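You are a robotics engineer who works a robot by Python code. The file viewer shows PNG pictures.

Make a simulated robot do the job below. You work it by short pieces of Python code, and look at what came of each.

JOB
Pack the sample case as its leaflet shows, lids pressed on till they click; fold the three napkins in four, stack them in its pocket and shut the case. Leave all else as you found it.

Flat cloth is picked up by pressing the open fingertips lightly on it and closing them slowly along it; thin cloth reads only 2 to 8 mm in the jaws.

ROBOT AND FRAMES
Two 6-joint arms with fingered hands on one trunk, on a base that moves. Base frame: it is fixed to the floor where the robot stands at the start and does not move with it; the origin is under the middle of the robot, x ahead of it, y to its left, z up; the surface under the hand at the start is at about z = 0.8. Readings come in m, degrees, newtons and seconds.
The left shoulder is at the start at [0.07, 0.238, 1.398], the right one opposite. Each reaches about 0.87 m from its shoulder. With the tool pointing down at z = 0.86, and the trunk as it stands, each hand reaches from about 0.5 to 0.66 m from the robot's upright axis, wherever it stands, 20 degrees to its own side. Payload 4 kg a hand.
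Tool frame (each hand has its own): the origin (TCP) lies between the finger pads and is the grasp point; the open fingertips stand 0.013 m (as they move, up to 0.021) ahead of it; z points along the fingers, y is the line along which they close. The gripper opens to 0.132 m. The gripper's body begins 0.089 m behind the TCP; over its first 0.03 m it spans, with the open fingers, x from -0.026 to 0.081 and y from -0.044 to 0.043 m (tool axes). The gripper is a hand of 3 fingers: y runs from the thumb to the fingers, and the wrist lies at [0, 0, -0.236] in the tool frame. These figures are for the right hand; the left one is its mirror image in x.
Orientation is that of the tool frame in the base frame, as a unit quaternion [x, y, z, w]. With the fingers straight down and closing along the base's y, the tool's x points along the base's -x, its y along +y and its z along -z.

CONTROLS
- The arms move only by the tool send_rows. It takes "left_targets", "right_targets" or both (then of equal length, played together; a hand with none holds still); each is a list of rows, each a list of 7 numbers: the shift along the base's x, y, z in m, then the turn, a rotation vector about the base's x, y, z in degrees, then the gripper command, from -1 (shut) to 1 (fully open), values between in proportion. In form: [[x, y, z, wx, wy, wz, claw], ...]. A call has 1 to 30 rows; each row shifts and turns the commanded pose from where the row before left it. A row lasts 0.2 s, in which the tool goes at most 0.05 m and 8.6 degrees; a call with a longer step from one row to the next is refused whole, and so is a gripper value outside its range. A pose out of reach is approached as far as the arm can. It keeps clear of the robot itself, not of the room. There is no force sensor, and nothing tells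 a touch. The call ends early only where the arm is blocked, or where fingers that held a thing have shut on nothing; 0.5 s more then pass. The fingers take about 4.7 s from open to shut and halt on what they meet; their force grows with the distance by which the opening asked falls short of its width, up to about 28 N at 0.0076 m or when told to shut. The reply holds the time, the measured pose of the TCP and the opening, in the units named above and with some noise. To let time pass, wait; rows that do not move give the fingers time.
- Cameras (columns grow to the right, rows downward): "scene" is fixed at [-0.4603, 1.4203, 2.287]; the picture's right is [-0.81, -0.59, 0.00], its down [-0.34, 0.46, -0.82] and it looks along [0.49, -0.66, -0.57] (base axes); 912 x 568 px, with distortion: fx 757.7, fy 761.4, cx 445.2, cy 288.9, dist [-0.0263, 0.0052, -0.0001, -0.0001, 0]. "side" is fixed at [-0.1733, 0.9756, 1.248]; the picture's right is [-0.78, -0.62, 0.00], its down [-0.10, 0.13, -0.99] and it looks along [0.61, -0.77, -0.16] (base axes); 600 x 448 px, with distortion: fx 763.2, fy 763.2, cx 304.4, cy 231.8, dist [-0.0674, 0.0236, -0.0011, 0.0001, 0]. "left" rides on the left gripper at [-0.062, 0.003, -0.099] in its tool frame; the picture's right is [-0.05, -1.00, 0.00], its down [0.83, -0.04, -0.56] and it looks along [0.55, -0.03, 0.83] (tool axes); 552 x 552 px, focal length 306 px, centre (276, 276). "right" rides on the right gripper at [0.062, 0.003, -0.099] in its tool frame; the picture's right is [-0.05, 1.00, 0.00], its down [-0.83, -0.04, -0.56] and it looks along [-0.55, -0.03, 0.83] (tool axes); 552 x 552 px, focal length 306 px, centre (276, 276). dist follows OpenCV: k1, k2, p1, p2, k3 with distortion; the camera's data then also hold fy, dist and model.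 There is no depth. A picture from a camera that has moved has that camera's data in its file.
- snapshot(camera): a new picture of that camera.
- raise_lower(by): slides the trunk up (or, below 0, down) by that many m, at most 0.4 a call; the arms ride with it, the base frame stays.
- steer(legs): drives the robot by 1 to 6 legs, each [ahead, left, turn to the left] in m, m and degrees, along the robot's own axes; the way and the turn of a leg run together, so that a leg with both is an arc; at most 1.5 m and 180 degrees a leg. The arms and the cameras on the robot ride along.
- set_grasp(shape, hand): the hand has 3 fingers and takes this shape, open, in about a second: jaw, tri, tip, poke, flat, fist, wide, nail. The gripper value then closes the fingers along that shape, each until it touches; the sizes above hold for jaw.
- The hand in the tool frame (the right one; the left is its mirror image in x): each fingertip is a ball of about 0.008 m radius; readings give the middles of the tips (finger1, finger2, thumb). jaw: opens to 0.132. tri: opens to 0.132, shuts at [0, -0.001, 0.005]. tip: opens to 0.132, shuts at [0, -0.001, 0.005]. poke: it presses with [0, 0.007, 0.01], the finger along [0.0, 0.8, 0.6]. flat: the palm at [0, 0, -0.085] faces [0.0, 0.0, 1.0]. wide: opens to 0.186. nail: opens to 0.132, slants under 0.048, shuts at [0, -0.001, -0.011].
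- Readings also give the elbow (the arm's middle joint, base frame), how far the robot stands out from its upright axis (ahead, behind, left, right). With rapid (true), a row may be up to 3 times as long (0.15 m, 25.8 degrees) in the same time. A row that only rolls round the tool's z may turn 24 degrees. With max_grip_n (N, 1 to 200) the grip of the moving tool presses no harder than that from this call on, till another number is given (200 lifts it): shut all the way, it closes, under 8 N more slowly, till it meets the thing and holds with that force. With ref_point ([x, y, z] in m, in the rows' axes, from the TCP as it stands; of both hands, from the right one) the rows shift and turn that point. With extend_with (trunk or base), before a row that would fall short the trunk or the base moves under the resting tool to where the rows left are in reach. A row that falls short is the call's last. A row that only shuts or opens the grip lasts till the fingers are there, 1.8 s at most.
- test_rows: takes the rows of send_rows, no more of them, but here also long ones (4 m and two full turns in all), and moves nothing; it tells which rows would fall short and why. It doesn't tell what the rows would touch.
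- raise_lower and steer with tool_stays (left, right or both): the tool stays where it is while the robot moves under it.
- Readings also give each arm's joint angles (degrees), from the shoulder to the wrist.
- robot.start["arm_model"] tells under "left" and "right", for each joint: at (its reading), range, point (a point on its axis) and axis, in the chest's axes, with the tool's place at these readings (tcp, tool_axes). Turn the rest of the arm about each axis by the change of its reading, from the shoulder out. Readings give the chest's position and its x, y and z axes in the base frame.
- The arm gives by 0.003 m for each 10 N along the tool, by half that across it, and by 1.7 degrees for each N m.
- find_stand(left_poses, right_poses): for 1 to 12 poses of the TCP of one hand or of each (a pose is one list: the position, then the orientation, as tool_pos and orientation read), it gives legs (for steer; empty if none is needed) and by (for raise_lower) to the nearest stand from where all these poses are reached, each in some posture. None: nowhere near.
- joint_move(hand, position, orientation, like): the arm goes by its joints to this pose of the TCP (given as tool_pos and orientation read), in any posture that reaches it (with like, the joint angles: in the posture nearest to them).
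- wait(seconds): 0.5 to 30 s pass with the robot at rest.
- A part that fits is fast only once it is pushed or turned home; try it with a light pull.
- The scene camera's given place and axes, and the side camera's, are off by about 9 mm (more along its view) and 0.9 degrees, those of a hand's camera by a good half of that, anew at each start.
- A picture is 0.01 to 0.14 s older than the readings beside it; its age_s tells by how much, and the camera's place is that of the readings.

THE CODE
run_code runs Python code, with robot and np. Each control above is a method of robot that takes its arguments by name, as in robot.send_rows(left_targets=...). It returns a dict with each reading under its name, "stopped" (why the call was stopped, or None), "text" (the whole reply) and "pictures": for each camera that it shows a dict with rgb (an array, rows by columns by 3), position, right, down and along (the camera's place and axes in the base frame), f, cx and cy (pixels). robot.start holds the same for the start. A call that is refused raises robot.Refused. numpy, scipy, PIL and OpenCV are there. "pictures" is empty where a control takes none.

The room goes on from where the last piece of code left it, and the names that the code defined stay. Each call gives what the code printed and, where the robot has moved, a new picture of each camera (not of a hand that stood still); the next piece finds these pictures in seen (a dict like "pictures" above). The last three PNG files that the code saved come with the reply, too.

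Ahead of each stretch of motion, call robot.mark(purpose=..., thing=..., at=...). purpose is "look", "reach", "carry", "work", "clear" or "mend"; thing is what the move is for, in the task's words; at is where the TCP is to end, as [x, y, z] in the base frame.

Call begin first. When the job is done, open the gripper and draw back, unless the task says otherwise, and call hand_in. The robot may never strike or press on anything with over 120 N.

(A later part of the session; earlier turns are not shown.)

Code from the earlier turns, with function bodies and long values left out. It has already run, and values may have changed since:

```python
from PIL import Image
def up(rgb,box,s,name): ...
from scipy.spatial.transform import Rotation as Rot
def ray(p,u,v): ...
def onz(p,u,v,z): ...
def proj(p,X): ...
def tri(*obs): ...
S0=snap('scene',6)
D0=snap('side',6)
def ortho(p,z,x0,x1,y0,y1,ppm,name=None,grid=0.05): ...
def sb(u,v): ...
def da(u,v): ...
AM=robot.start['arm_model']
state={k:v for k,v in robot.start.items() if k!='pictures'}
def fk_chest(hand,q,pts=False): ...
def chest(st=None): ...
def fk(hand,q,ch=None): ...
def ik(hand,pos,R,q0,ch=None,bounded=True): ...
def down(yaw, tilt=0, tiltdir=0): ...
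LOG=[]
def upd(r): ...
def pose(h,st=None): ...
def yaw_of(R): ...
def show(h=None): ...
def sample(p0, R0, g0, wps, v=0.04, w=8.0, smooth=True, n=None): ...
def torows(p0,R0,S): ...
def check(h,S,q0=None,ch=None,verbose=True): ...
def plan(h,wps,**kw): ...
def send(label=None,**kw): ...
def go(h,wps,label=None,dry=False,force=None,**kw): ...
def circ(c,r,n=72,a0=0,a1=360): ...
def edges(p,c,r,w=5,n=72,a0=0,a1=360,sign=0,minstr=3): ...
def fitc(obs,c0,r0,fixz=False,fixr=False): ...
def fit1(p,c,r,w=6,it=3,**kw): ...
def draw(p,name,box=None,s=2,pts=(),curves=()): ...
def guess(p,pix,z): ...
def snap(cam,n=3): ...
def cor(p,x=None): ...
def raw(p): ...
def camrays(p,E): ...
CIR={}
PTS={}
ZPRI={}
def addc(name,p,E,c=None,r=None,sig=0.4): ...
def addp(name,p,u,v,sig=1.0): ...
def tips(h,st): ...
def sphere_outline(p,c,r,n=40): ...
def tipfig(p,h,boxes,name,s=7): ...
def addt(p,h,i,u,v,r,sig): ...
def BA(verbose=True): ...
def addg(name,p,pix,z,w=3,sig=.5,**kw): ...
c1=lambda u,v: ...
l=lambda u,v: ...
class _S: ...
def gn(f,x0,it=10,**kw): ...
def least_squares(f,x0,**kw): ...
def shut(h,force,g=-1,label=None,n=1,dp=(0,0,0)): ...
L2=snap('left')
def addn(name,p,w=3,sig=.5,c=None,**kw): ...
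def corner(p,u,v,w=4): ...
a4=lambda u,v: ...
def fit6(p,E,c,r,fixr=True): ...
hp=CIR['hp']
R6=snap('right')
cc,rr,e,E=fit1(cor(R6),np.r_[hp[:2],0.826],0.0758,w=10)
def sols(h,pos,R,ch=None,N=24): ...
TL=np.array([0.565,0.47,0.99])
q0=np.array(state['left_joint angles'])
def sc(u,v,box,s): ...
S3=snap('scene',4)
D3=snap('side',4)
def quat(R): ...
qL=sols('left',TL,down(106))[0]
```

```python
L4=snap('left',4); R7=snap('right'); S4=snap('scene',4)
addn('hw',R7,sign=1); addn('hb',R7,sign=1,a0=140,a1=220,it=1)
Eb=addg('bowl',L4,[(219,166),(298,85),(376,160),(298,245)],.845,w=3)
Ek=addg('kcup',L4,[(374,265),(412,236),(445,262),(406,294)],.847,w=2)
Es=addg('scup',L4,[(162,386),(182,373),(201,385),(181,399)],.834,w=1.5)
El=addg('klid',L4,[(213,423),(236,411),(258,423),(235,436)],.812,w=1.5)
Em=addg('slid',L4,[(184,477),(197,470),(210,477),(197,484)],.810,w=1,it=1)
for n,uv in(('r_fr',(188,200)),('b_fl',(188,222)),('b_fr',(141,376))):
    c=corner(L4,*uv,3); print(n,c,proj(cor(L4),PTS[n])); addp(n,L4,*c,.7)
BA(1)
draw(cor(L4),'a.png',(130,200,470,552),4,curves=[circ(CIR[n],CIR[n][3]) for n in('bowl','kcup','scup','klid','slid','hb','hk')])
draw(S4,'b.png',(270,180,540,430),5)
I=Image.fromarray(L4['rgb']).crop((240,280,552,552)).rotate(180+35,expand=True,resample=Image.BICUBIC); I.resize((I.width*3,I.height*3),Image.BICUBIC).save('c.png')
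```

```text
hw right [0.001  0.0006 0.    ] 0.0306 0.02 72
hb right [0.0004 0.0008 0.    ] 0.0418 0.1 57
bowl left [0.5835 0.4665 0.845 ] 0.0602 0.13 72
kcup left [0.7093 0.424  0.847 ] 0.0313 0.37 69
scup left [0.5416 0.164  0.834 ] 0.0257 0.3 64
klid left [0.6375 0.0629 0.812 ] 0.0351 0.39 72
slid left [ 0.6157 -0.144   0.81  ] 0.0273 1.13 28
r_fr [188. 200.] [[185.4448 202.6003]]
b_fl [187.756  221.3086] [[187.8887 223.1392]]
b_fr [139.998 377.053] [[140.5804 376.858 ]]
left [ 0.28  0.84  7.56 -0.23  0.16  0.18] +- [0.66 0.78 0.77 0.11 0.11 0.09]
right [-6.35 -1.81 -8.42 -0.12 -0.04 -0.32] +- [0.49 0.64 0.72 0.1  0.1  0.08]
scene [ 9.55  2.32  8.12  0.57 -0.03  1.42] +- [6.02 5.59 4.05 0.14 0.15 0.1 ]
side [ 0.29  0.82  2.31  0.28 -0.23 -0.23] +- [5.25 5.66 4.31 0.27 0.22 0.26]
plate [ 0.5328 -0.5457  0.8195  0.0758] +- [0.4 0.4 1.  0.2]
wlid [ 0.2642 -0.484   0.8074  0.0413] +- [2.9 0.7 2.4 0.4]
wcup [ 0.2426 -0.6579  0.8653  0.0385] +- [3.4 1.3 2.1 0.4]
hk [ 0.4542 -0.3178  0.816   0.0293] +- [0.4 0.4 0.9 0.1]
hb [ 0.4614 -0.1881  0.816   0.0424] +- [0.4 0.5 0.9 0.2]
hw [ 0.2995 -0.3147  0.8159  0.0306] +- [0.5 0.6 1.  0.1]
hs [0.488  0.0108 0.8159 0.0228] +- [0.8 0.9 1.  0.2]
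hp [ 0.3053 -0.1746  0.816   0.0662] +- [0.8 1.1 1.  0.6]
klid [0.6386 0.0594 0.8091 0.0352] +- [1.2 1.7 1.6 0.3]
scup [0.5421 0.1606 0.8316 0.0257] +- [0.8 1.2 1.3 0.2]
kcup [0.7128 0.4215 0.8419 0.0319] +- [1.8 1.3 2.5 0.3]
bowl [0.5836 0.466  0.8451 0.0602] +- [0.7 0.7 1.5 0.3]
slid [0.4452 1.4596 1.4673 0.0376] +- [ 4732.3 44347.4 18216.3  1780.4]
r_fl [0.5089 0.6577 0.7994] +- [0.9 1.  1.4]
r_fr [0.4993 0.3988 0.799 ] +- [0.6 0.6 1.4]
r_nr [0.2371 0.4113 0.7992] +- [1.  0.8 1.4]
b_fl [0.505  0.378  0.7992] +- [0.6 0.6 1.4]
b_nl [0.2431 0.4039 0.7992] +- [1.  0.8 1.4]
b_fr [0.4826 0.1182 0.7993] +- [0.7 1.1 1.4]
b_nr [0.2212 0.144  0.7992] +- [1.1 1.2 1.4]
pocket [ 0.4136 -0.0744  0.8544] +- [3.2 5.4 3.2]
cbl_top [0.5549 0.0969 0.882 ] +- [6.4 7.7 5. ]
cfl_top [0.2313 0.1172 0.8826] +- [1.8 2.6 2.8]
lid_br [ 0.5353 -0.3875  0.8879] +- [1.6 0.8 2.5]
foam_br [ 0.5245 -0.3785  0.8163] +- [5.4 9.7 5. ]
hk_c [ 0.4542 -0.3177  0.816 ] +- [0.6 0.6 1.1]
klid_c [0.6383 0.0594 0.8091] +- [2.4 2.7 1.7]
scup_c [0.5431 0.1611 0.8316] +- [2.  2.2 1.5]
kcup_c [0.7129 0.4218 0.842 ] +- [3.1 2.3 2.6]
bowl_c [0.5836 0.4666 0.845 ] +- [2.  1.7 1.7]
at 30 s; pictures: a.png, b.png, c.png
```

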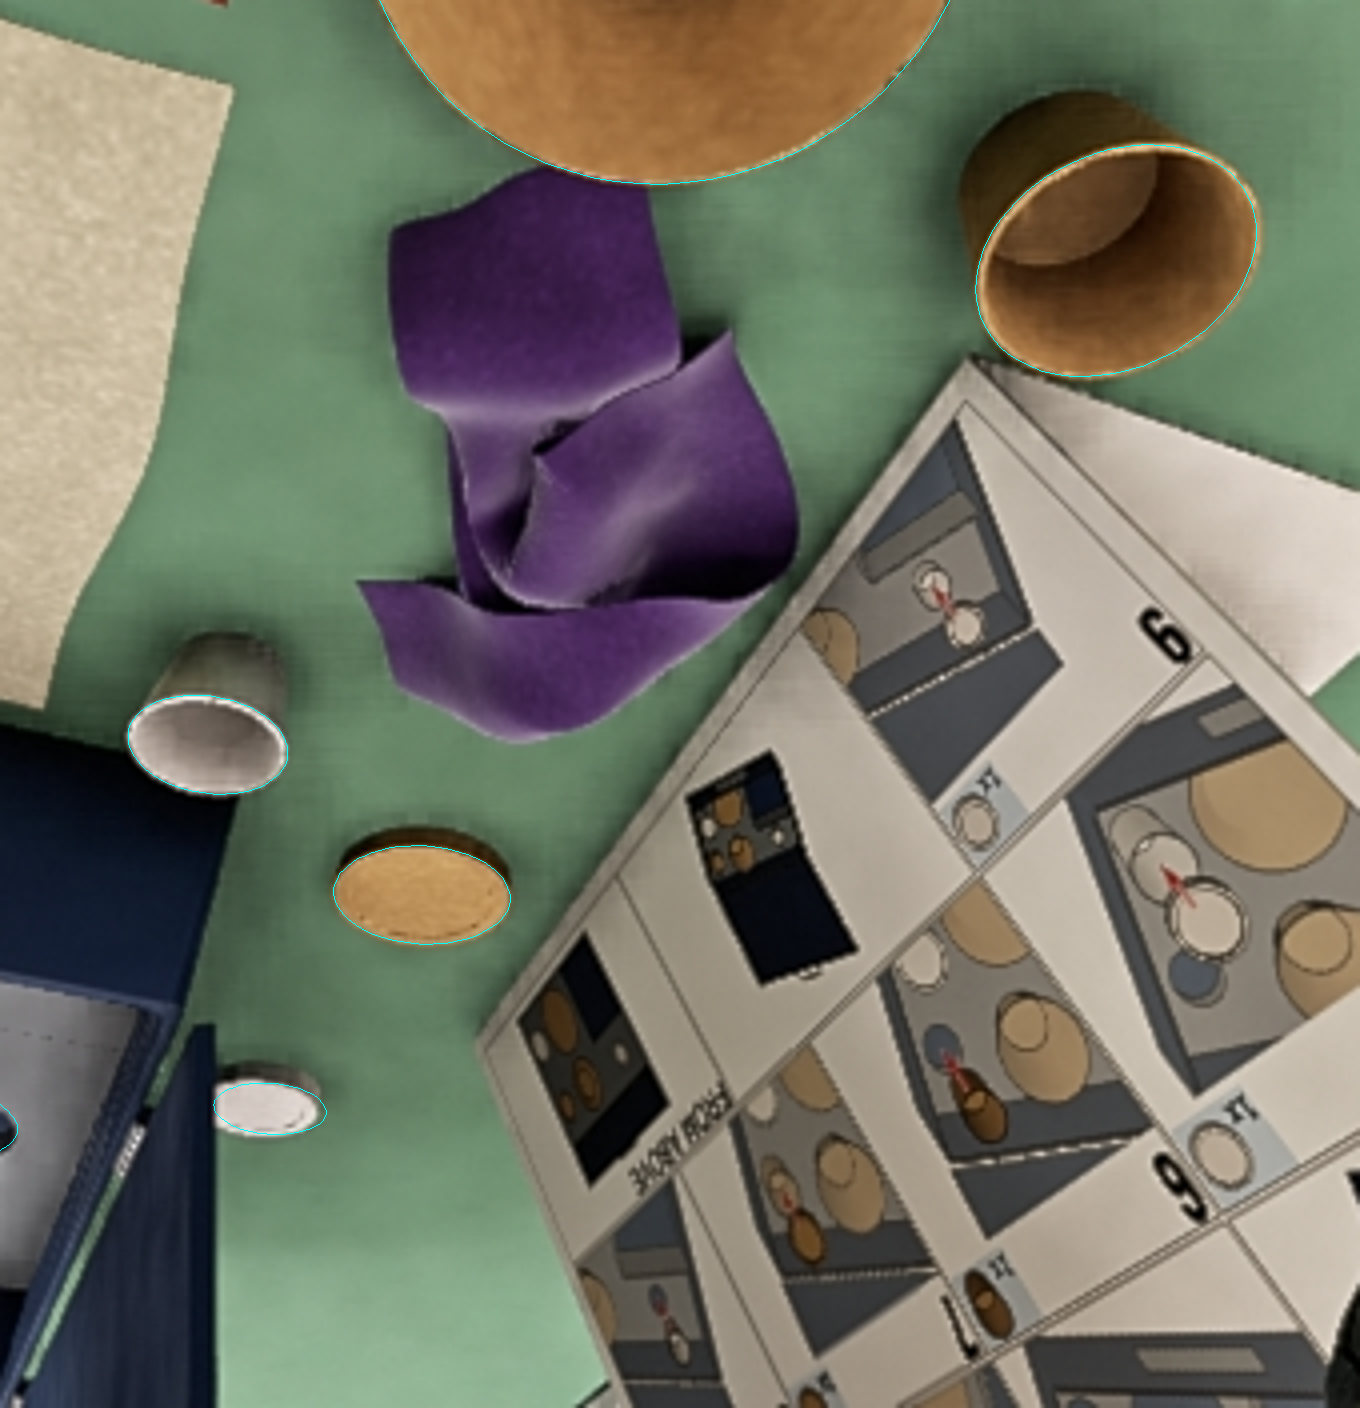

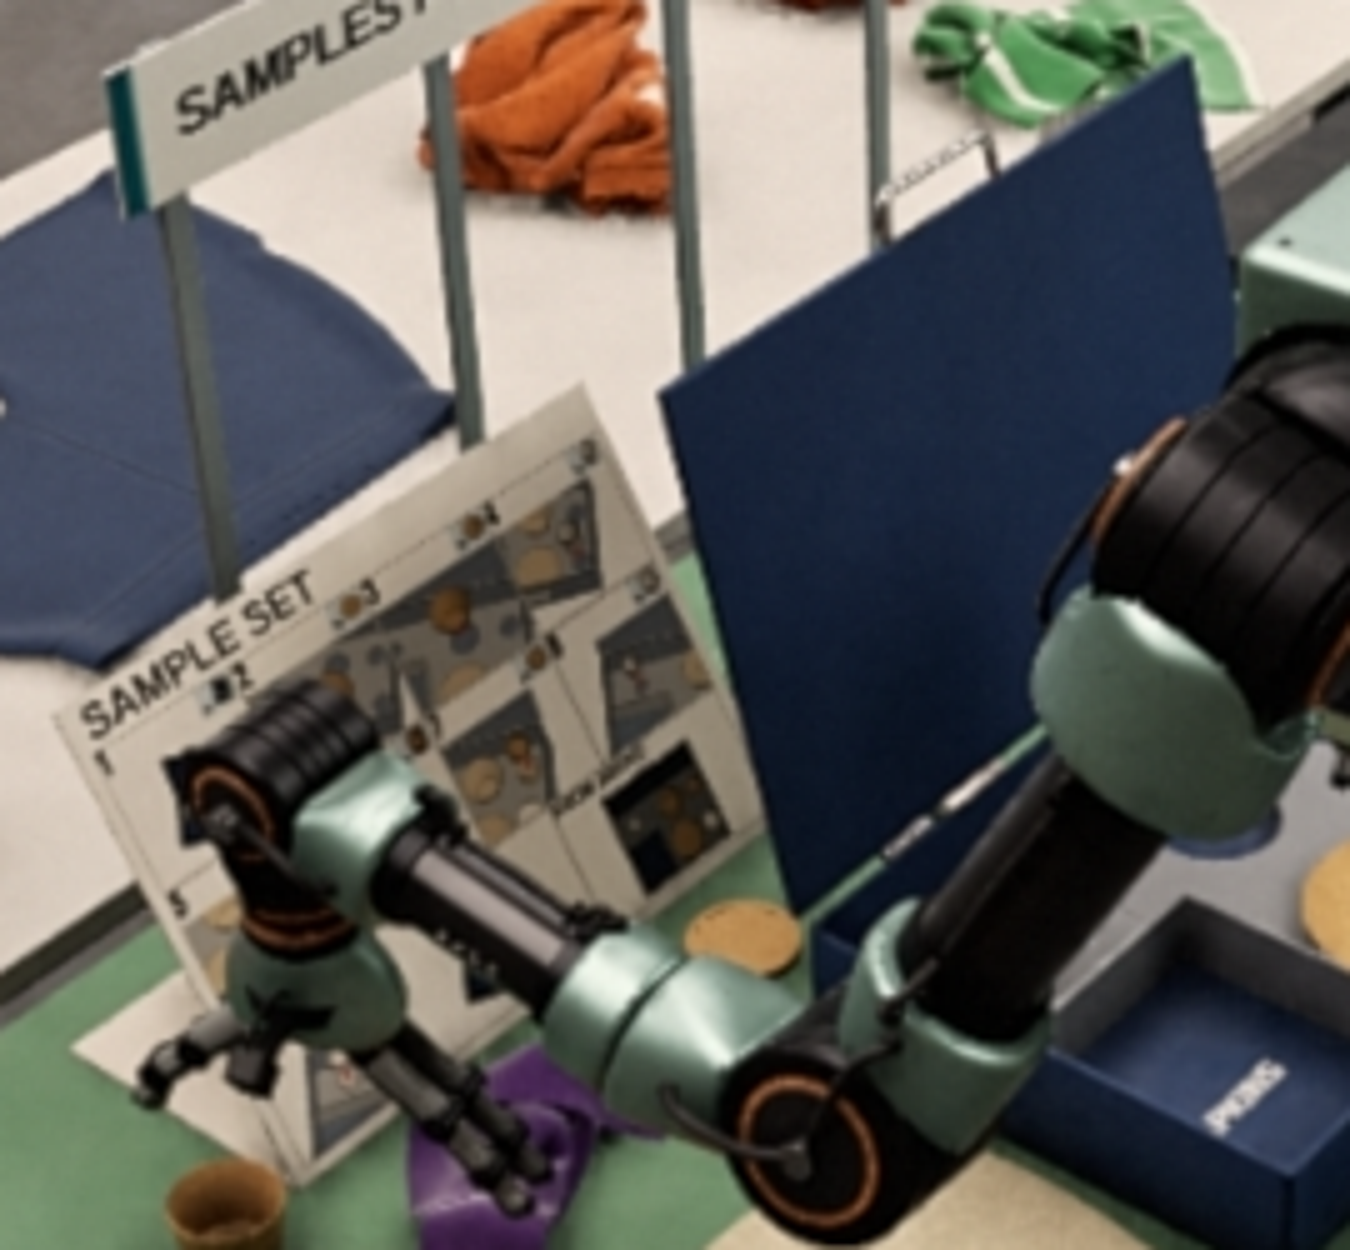

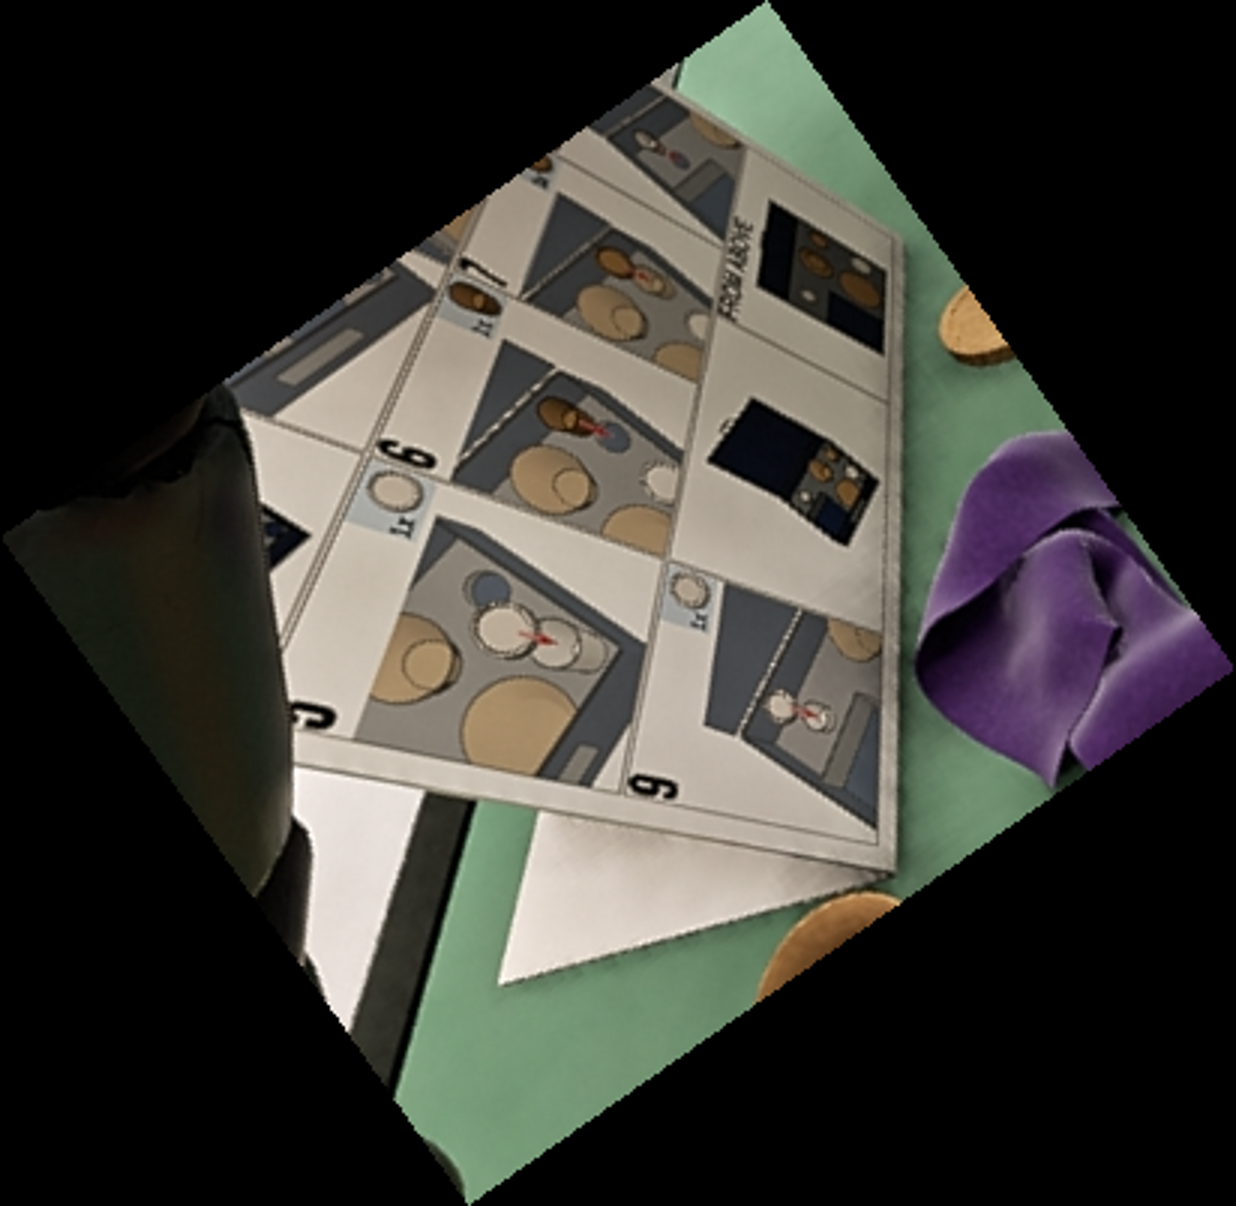

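```python
ZPRI['slid']=(0.8088,0.001); CIR['slid']=np.array([0.617,-0.148,0.8088,0.0285])
bS=(270,180); bD=(220,100); bL=(130,200)
cS,cD,cL=cor(S4),cor(D3),cor(L4)
print('lid TL',tri((cS,*sc(665,399,bS,5)),(cD,*sc(120,146,bD,4))))
print('lid TR',tri((cS,*sc(1190,57,bS,5)),(cD,*sc(819,125,bD,4))))
print('lid BL',tri((cD,*sc(266,982,bD,4)),(cL,*sc(193,1027,bL,4)),(cor(S3),*sc(250,967,(380,170),5))))
print('handle L',tri((cS,*sc(884,200,bS,5)),(cD,*sc(436,70,bD,4))))
print('handle R',tri((cS,*sc(985,138,bS,5)),(cD,*sc(566,72,bD,4))))
print('leaf TR',tri((cS,*sc(582,382,bS,5)),(cor(D0),*da(578,70))))
print('leaf TL',tri((cS,*sc(52,715,bS,5)),(cor(D0),*da(68,129))))
print('leaf BL',tri((cS,*sc(300,1184,bS,5)),(cor(D0),*da(218,604)),(cL,*sc(972,358,bL,4))))
print('leaf BR',tri((cD,*sc(270,1025,bD,4)),(cL,*sc(477,1044,bL,4))))
c=CIR['bowl']
go('left',[dict(p=[c[0],c[1],0.90],R=down(120),g=0.7),dict(p=[c[0],c[1],0.839],v=0.025,g=0.58)],'atbowl')
L5=snap('left'); addn('bowl',L5,w=6)
print(state['left_fingertips'])
```

```text
lid TL (array([0.64  , 0.0996, 1.2077]), [array([ 0.1, -0. ]), array([-0.1,  0. ])])
lid TR (array([ 0.6137, -0.3899,  1.2077]), [array([0.3, 0. ]), array([-0.5, -0. ])])
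lid BL (array([0.5618, 0.1028, 0.8893]), [array([ 0.7, -0.8]), array([ 0.5, -0.6]), array([-0.2,  0.2])])
handle L (array([ 0.6375, -0.0994,  1.236 ]), [array([ 0.2, -0. ]), array([-0.4,  0. ])])
handle R (array([ 0.6326, -0.1925,  1.2348]), [array([ 0.1, -0. ]), array([-0.1,  0. ])])
leaf TR (array([ 0.8424, -0.064 ,  1.0635]), [array([ 0.2, -0. ]), array([-0.3,  0. ])])
leaf TL (array([0.8637, 0.3576, 1.0661]), [array([ 0.8, -0.4]), array([-1.5,  0.4])])
leaf BL (array([0.7164, 0.366 , 0.8063]), [array([-0.2,  0.4]), array([-0.1, -0.1]), array([-0.4,  0.9])])
leaf BR (array([ 0.6955, -0.0575,  0.8033]), [array([ 0.3, -0.8]), array([ 0.2, -0.9])])
left [0.5844 0.4662 0.8388] yaw 119.7 z [-0.001  0.005 -1.   ] open 0.1462 q [27.1, 9.3, 0.0, 46.6, 8.4, -74.0, -156.7]
t 31.3 base [0.0479, 0.1381, 0.0] chest [0.0511, 0.1384, 1.4589] stopped None
  off [ 0.0008  0.0002 -0.0002]
bowl left [-0.0006  0.0002  0.    ] 0.0604 0.17 72
[[-0.0118, 0.0761, 0.0016], [0.0119, 0.0773, 0.0022], [-0.0001, -0.0727, 0.0038]]
at 31 s; pictures: scene, left, side
```

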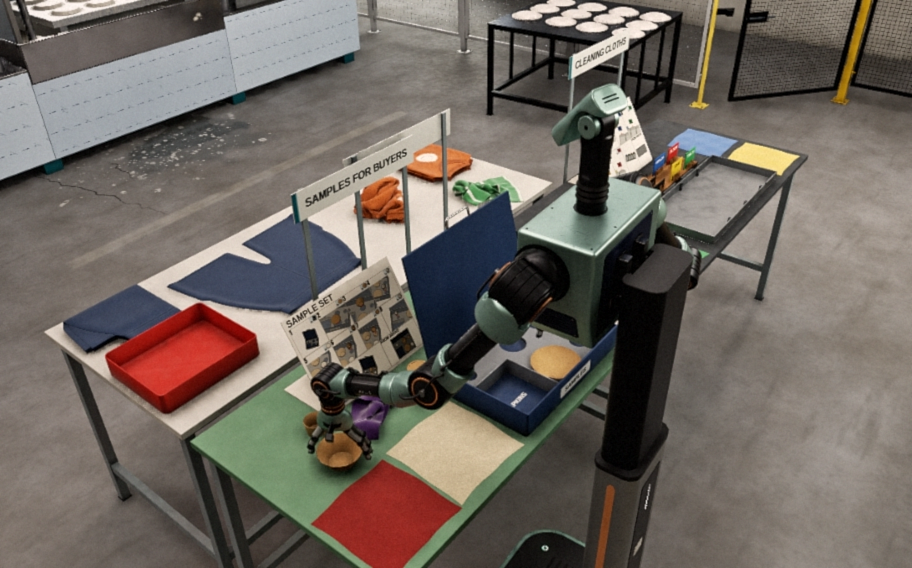

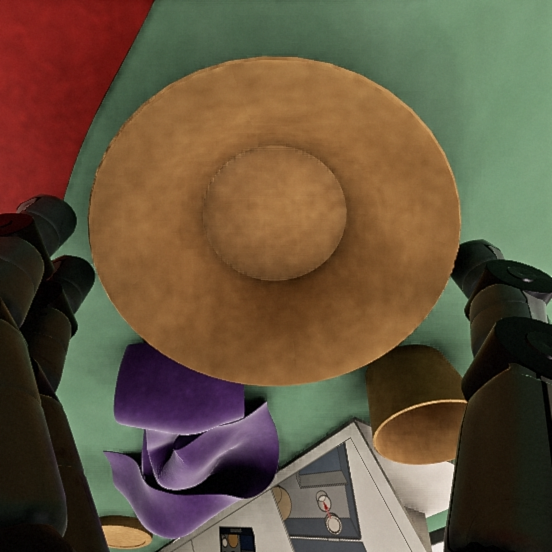

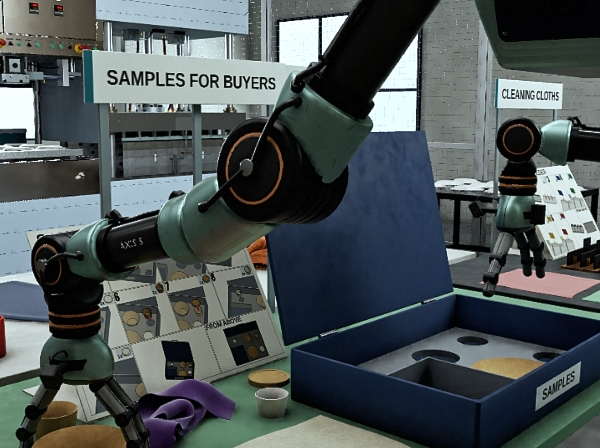

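```python
r=send('x',left_targets=[[0,0,0,0,0,0,0.0]],max_grip_n=8); show('left'); print(state['left_fingertips'])
draw(S0,'a.png',(480,330,720,568),4.5)
print('leg foot',onz(cor(S0),630,463,0))
ortho(cor(S0),0.2,-0.5,0.7,-0.9,0.6,600,'b.png',grid=.1)
ortho(cor(L2),0.2,-0.5,0.7,-0.9,0.6,600,'c.png',grid=.1)
```

```text
left [0.5839 0.4662 0.8388] yaw 119.7 z [-0.001  0.005 -1.   ] open 0.1129 q [26.9, 9.3, 0.0, 46.7, 8.4, -74.1, -156.6]
t 32.9 base [0.0479, 0.1381, 0.0] chest [0.0508, 0.1383, 1.4589] stopped None
[[-0.0121, 0.0611, 0.0061], [0.0122, 0.0611, 0.0055], [0.0001, -0.0642, 0.0058]]
leg foot [ 0.192  -0.6891  0.    ]
at 33 s; pictures: scene, left, side, a.png, b.png, c.png
```

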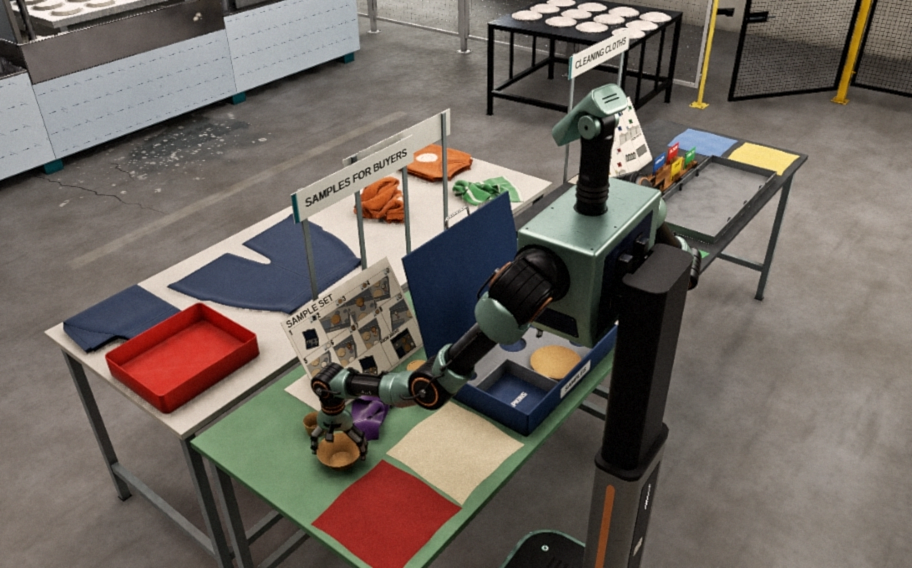

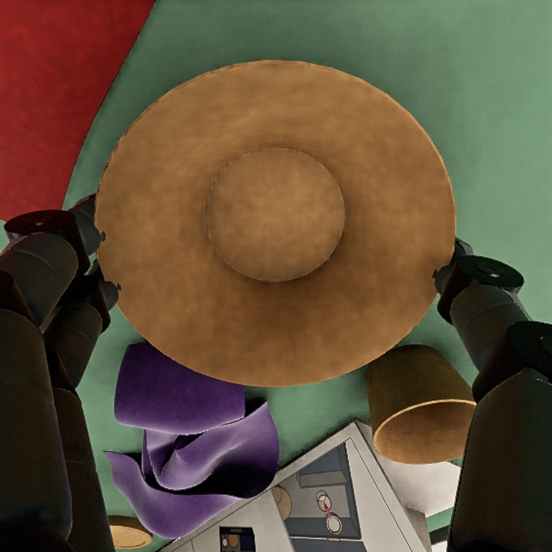

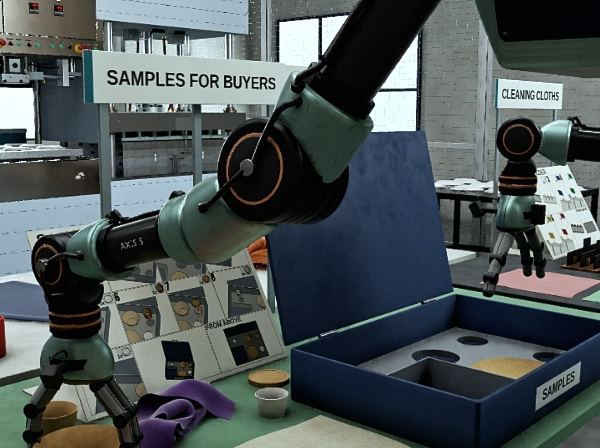

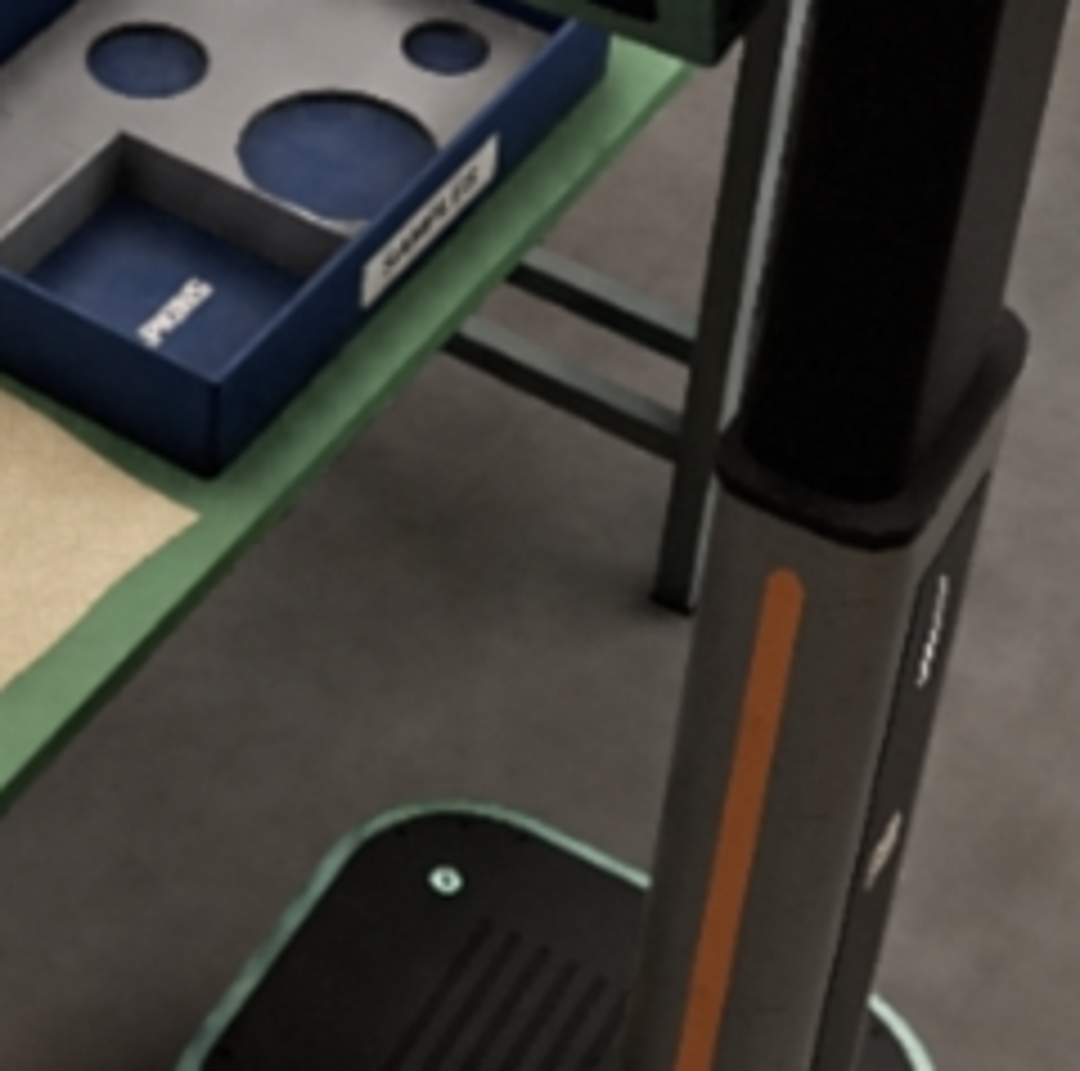

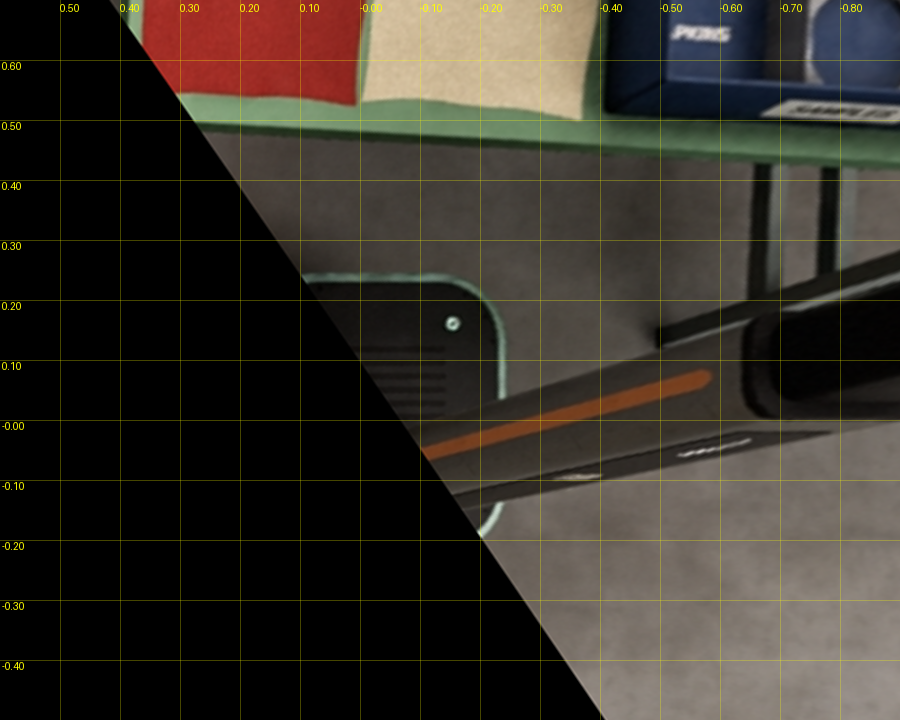

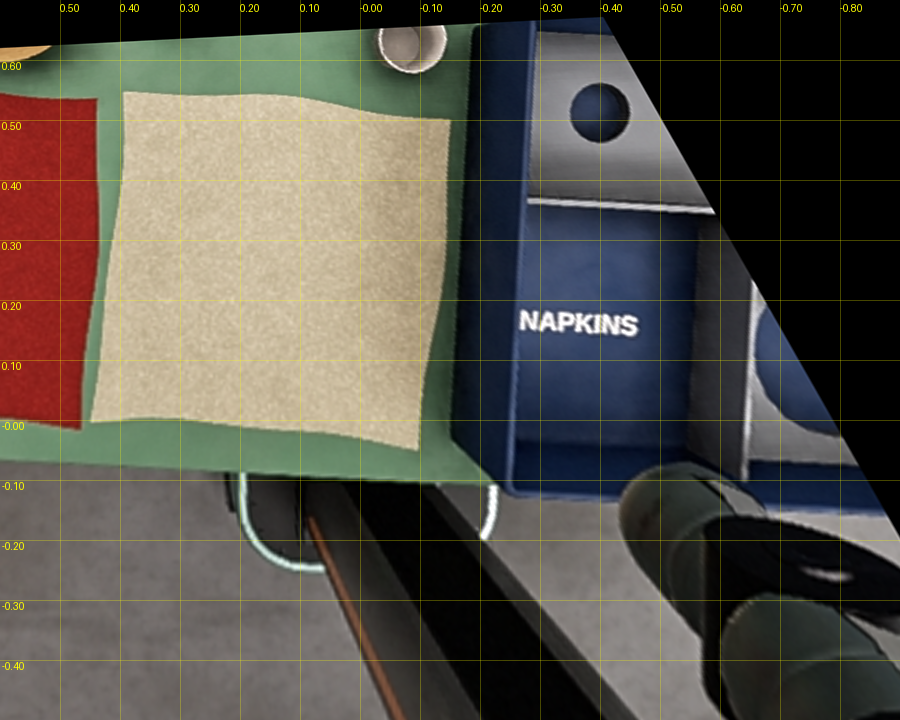

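```python
hb=CIR['hb']; b=np.array(state['robot x, y, heading'][:2]); st=np.array([0.0,-0.385]); off=np.r_[b-st,0]
W=[dict(p=[0.58,0.465,0.89],v=0.03),dict(p=[0.52,0.42,0.95],R=down(150)),dict(p=[0.465,0.35,0.955],R=down(180))]
go('left',W+[dict(p=np.r_[hb[:2],0.90]+off),dict(p=np.r_[hb[:2],0.845]+off)],dry=True)
robot.mark(purpose='carry',thing='bowl',at=[hb[0],hb[1],0.847])
go('left',W,'bowl up')
L6=snap('left'); p,R=pose('left'); cc,rr,e,E=fit1(cor(L6),p+[0,0,0.008],0.0602,w=12); c6,t6,e6=fit6(cor(L6),E,cc,0.0603); print('in hand',c6-p,t6,e6,rr)
```

```text
left n 14 maxerr 0.00 qmin [   2.   -6.    0.   50.   -6. -104. -156.] qmax [ 26.  10.   0. 103.   9. -77. -88.] end [  9.  -5.   0.  74.  -5. -83. -88.]
every row is in reach
left fingertips at the last pose, as now bent (base frame): [[0.497, 0.273, 0.839], [0.521, 0.273, 0.839], [0.509, 0.398, 0.84]]
left [0.4647 0.3495 0.9559] yaw 179.9 z [ 0.006  0.004 -1.   ] open 0.0904 q [0.1, -5.5, 0.0, 104.9, -5.9, -104.6, -91.4]
t 35.6 base [0.0479, 0.1381, 0.0] chest [0.05, 0.1377, 1.4589] stopped None
  off [-0.0003 -0.0005  0.0009]
in hand [-0.0005  0.001   0.0053] [-1.0411 -0.3295] 0.700725567450676 0.05891652537825618
at 36 s; pictures: scene, left, side
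```

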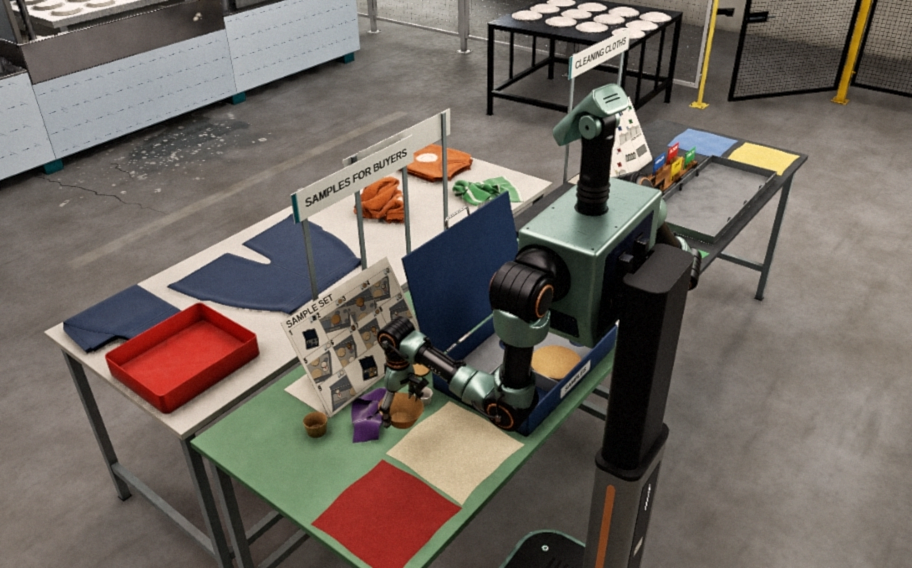

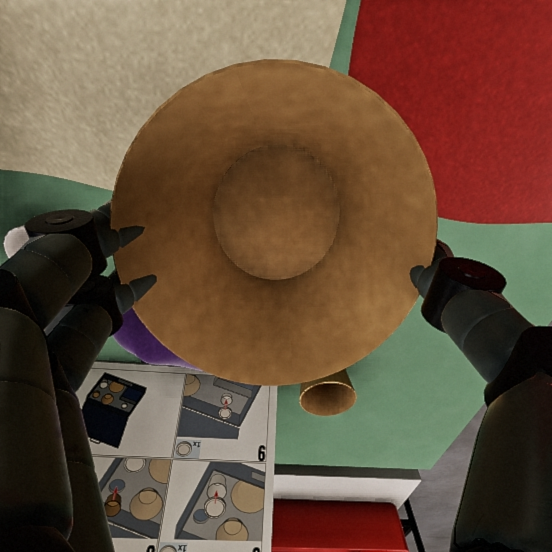

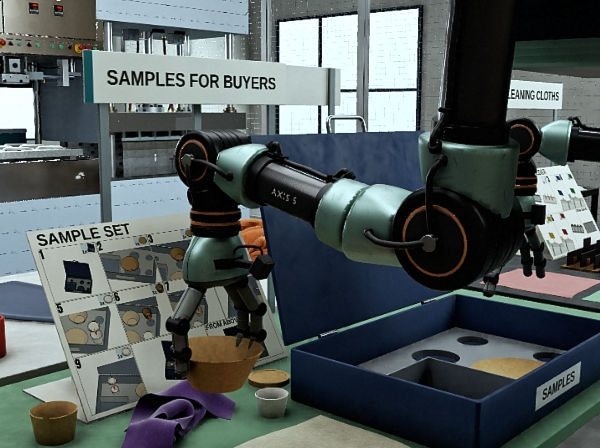

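```python
robot.mark(purpose='mend',thing='bowl',at=[0.465,0.35,0.956])
r=send('x',left_targets=[[0,0,0,0,0,0,0.17]],max_grip_n=4); show('left'); print(state['left_fingertips'])
L6=snap('left'); p,R=pose('left'); cc,rr,e,E=fit1(cor(L6),p+[0,0,0.006],0.0602,w=12); c6,t6,e6=fit6(cor(L6),E,cc,0.0603); print('in hand',c6-p,t6,e6,rr)
```

```text
left [0.4651 0.3498 0.956 ] yaw 179.8 z [ 0.006  0.004 -1.   ] open 0.1071 q [0.2, -5.4, 0.0, 104.8, -5.8, -104.6, -91.5]
t 37.0 base [0.0479, 0.1381, 0.0] chest [0.05, 0.1379, 1.4589] stopped None
[[-0.0116, 0.0615, 0.005], [0.0114, 0.0618, 0.0051], [0.0009, -0.0639, 0.0044]]
in hand [0.0006 0.0003 0.0095] [1.3601 0.1703] 0.5129020121443055 0.06242252205882589
at 37 s; pictures: scene, left, side
```

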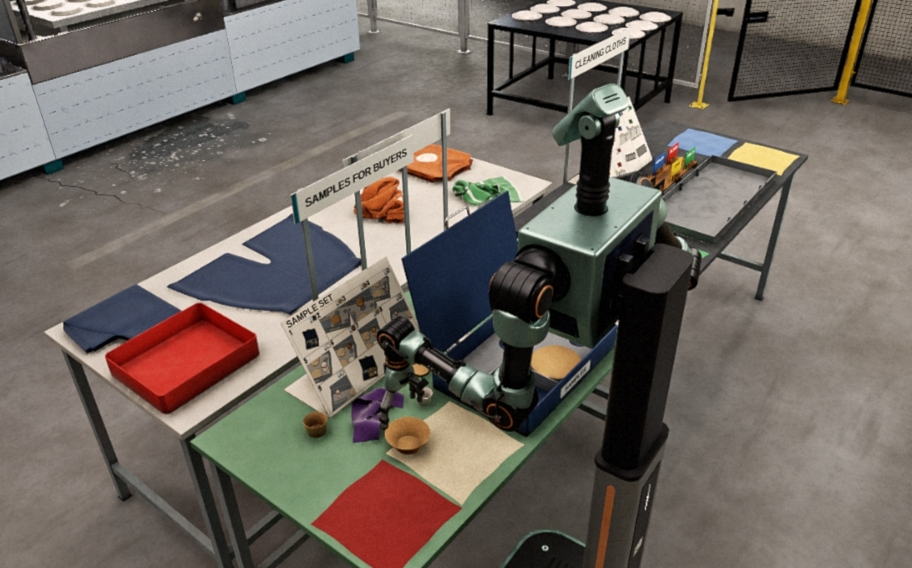

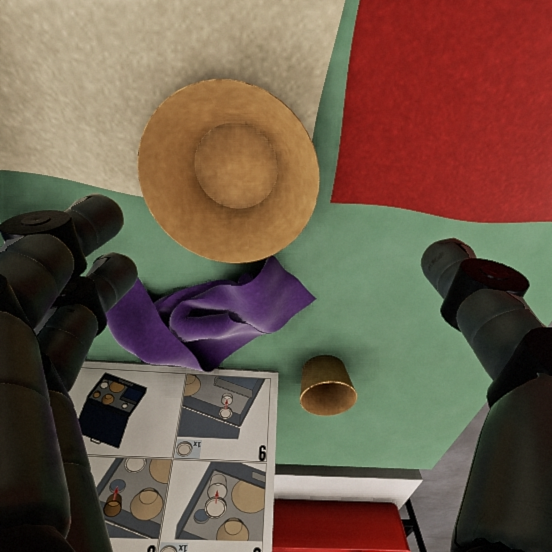

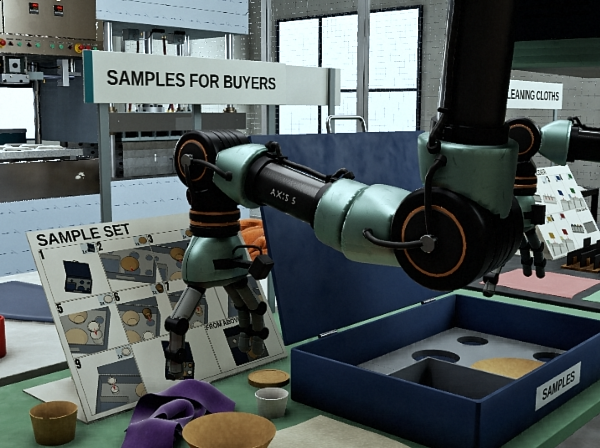

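```python
q=cor(L6); c,r_=guess(q,[(138,168),(222,79),(320,180),(240,263)],.846); c,r_,e,E=fit1(q,c,r_,w=4); print(c,r_,e)
X=np.array([onz(q,*u,.846) for u in E]); a=np.degrees(np.arctan2(X[:,1]-c[1],X[:,0]-c[0])); rad=np.linalg.norm(X[:,:2]-c[:2],axis=1)
print(np.c_[a,rad*1000][::4].round(1).tolist())
print(fit6(q,E,c,0.0603))
bowl2=np.r_[c,r_]
D4=snap('side',3); S5=snap('scene',3)
draw(q,'a.png',(120,60,340,280),4,curves=[circ(c,r_)]); draw(cor(S5),'b.png',(340,380,480,490),7,curves=[circ(c,r_)])
prev=[x for x in LOG if x[0]=='bowl up' and x[1]=='left'][-1]; print(prev[3]['left_fingertips'])
```

```text
[0.473  0.3207 0.846 ] 0.05980305172809651 0.34517104357140516
[[-0.0, 60.3], [20.0, 60.3], [40.0, 59.6], [60.1, 59.4], [80.0, 59.7], [100.0, 59.7], [120.0, 59.9], [140.0, 59.6], [159.9, 60.6], [179.9, 60.7], [-160.0, 60.4], [-140.1, 59.3], [-120.1, 59.3], [-100.1, 59.3], [-80.0, 59.8], [-60.1, 59.4], [-40.0, 60.5], [-20.0, 60.3]]
(array([0.4731, 0.3202, 0.8434]), array([-2.2509, -0.582 ]), np.float64(0.21576239062268132))
Traceback (most recent call last):
  File "code29", line 9, in <module>
    prev=[x for x in LOG if x[0]=='bowl up' and x[1]=='left'][-1]; print(prev[3]['left_fingertips'])
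         ~~~~~~~~~~~~~~~~~~~~~~~~~~~~~~~~~~~~~~~~~~~~~~~~~~~~^^^^
IndexError: list index out of range
at 37 s; pictures: a.png, b.png
```

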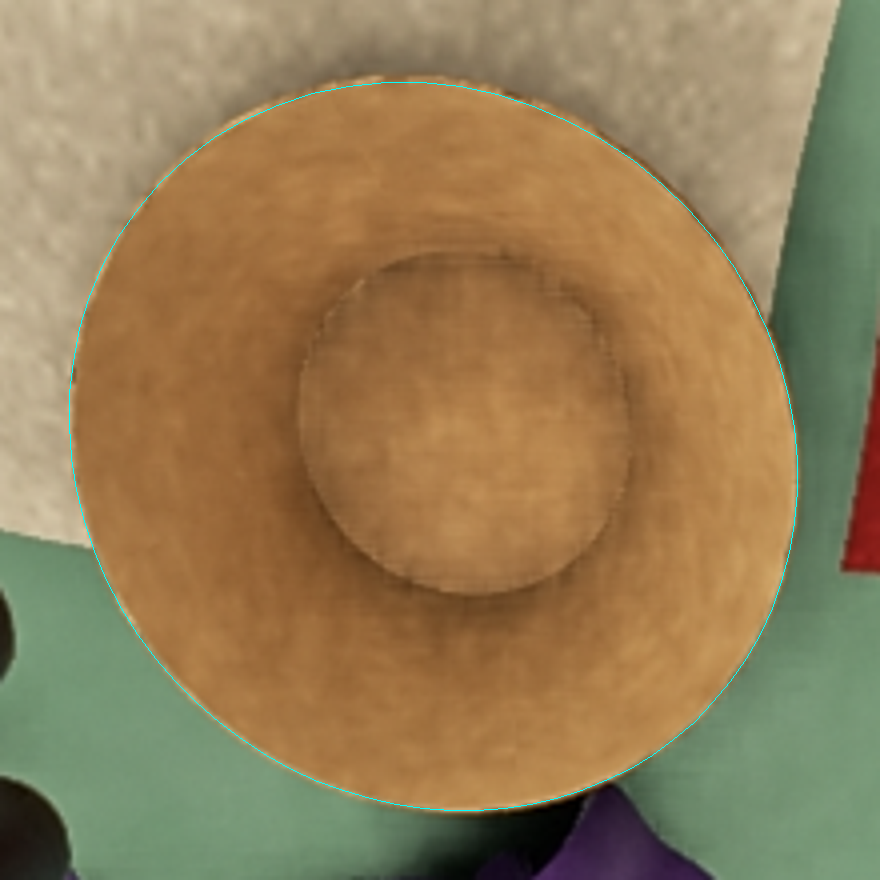

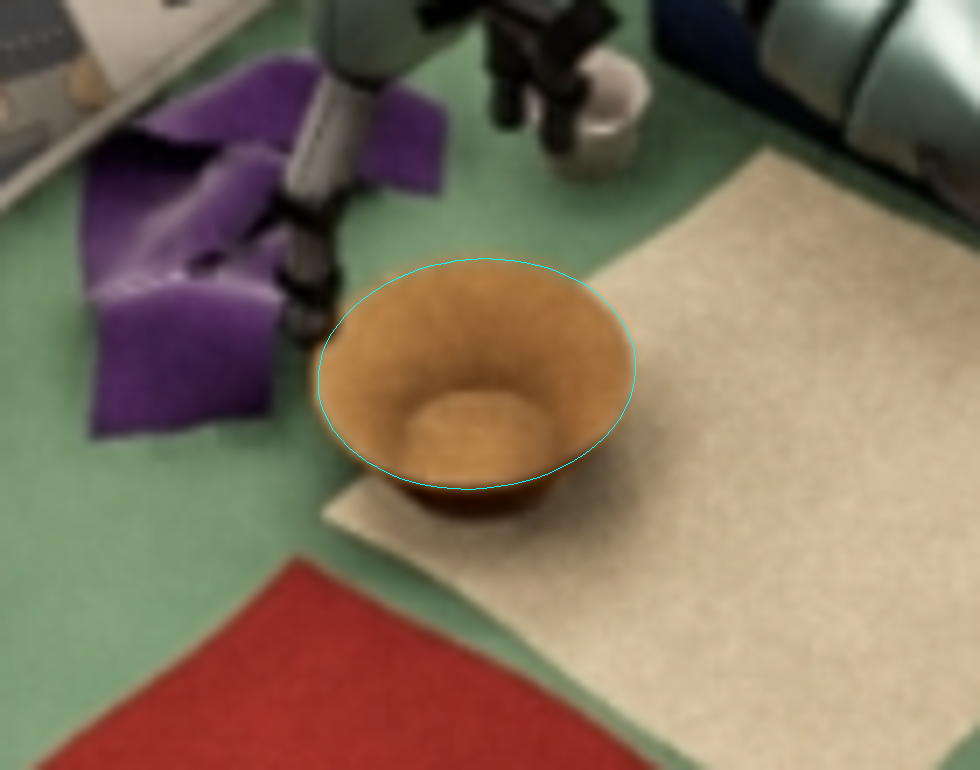

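```python
c=np.array([0.473,0.3204])
robot.mark(purpose='mend',thing='bowl',at=[c[0],c[1],0.836])
go('left',[dict(p=[c[0],c[1],0.90],R=down(180),g=0.6,n=4),dict(p=[c[0],c[1],0.87],n=2,g=0.58),dict(p=[c[0],c[1],0.836],v=0.025)],'atbowl2',force=5)
L7=snap('left'); p,R=pose('left'); cc,rr,e,E=fit1(cor(L7),np.r_[c,0.846],0.0602,w=10); print(cc-p,rr,e,fit6(cor(L7),E,cc,0.0603))
```

```text
left [0.4718 0.32   0.8357] yaw -179.8 z [-0.002 -0.004 -1.   ] open 0.1476 q [2.4, -7.6, 0.0, 80.1, -7.4, -82.6, -88.3]
t 39.2 base [0.0479, 0.1381, 0.0] chest [0.0501, 0.1378, 1.4589] stopped None
  off [-0.0012 -0.0004 -0.0003]
[0.001  0.0012 0.0103] 0.06055121946776459 0.32472425721690595 (array([0.4722, 0.3212, 0.8457]), array([-1.16  ,  0.1027]), np.float64(0.08426533349162671))
at 39 s; pictures: scene, left, side
```

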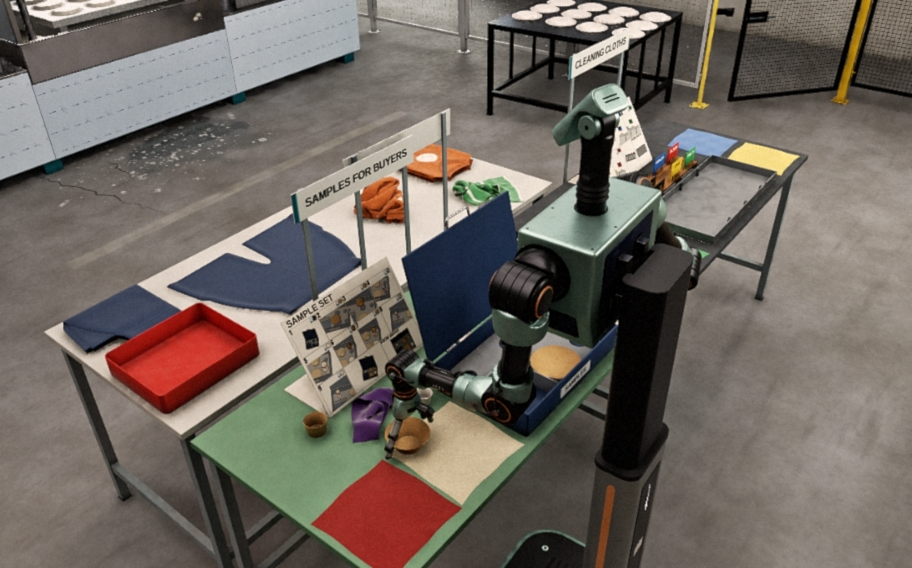

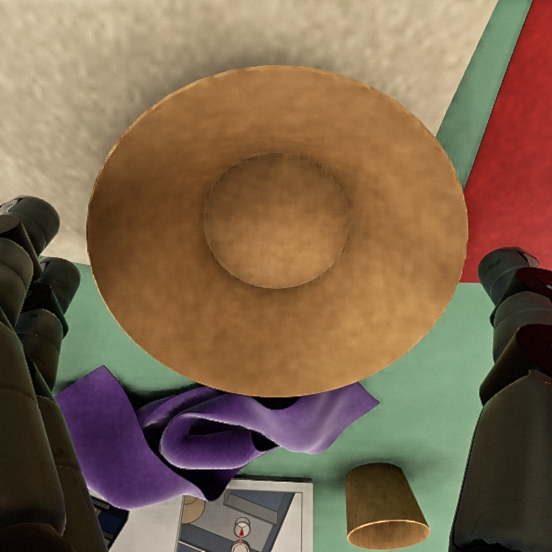

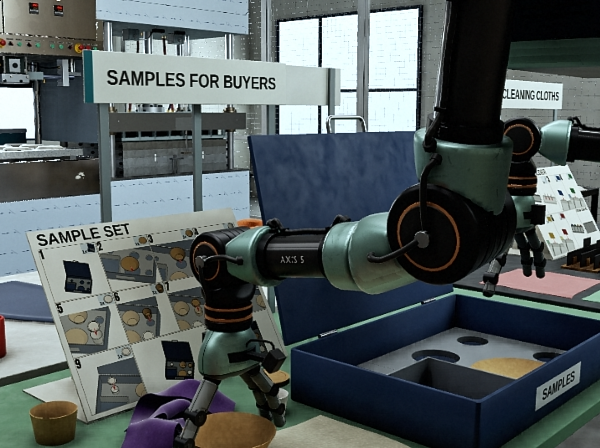

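```python
r=send('x',left_targets=[[0.0005,0.0008,0,0,0,0,0.3],[0,0,0,0,0,0,0.08]],max_grip_n=8); show('left'); print(state['left_fingertips'])
```

```text
left [0.4726 0.3206 0.8353] yaw -179.8 z [-0.002 -0.004 -1.   ] open 0.1142 q [2.5, -7.5, 0.0, 79.8, -7.3, -82.5, -88.3]
t 41.5 base [0.0479, 0.1381, 0.0] chest [0.05, 0.1377, 1.4589] stopped None
[[-0.0122, 0.0615, 0.0065], [0.012, 0.0622, 0.0061], [-0.0003, -0.0616, 0.0061]]
at 42 s; pictures: scene, left, side
```

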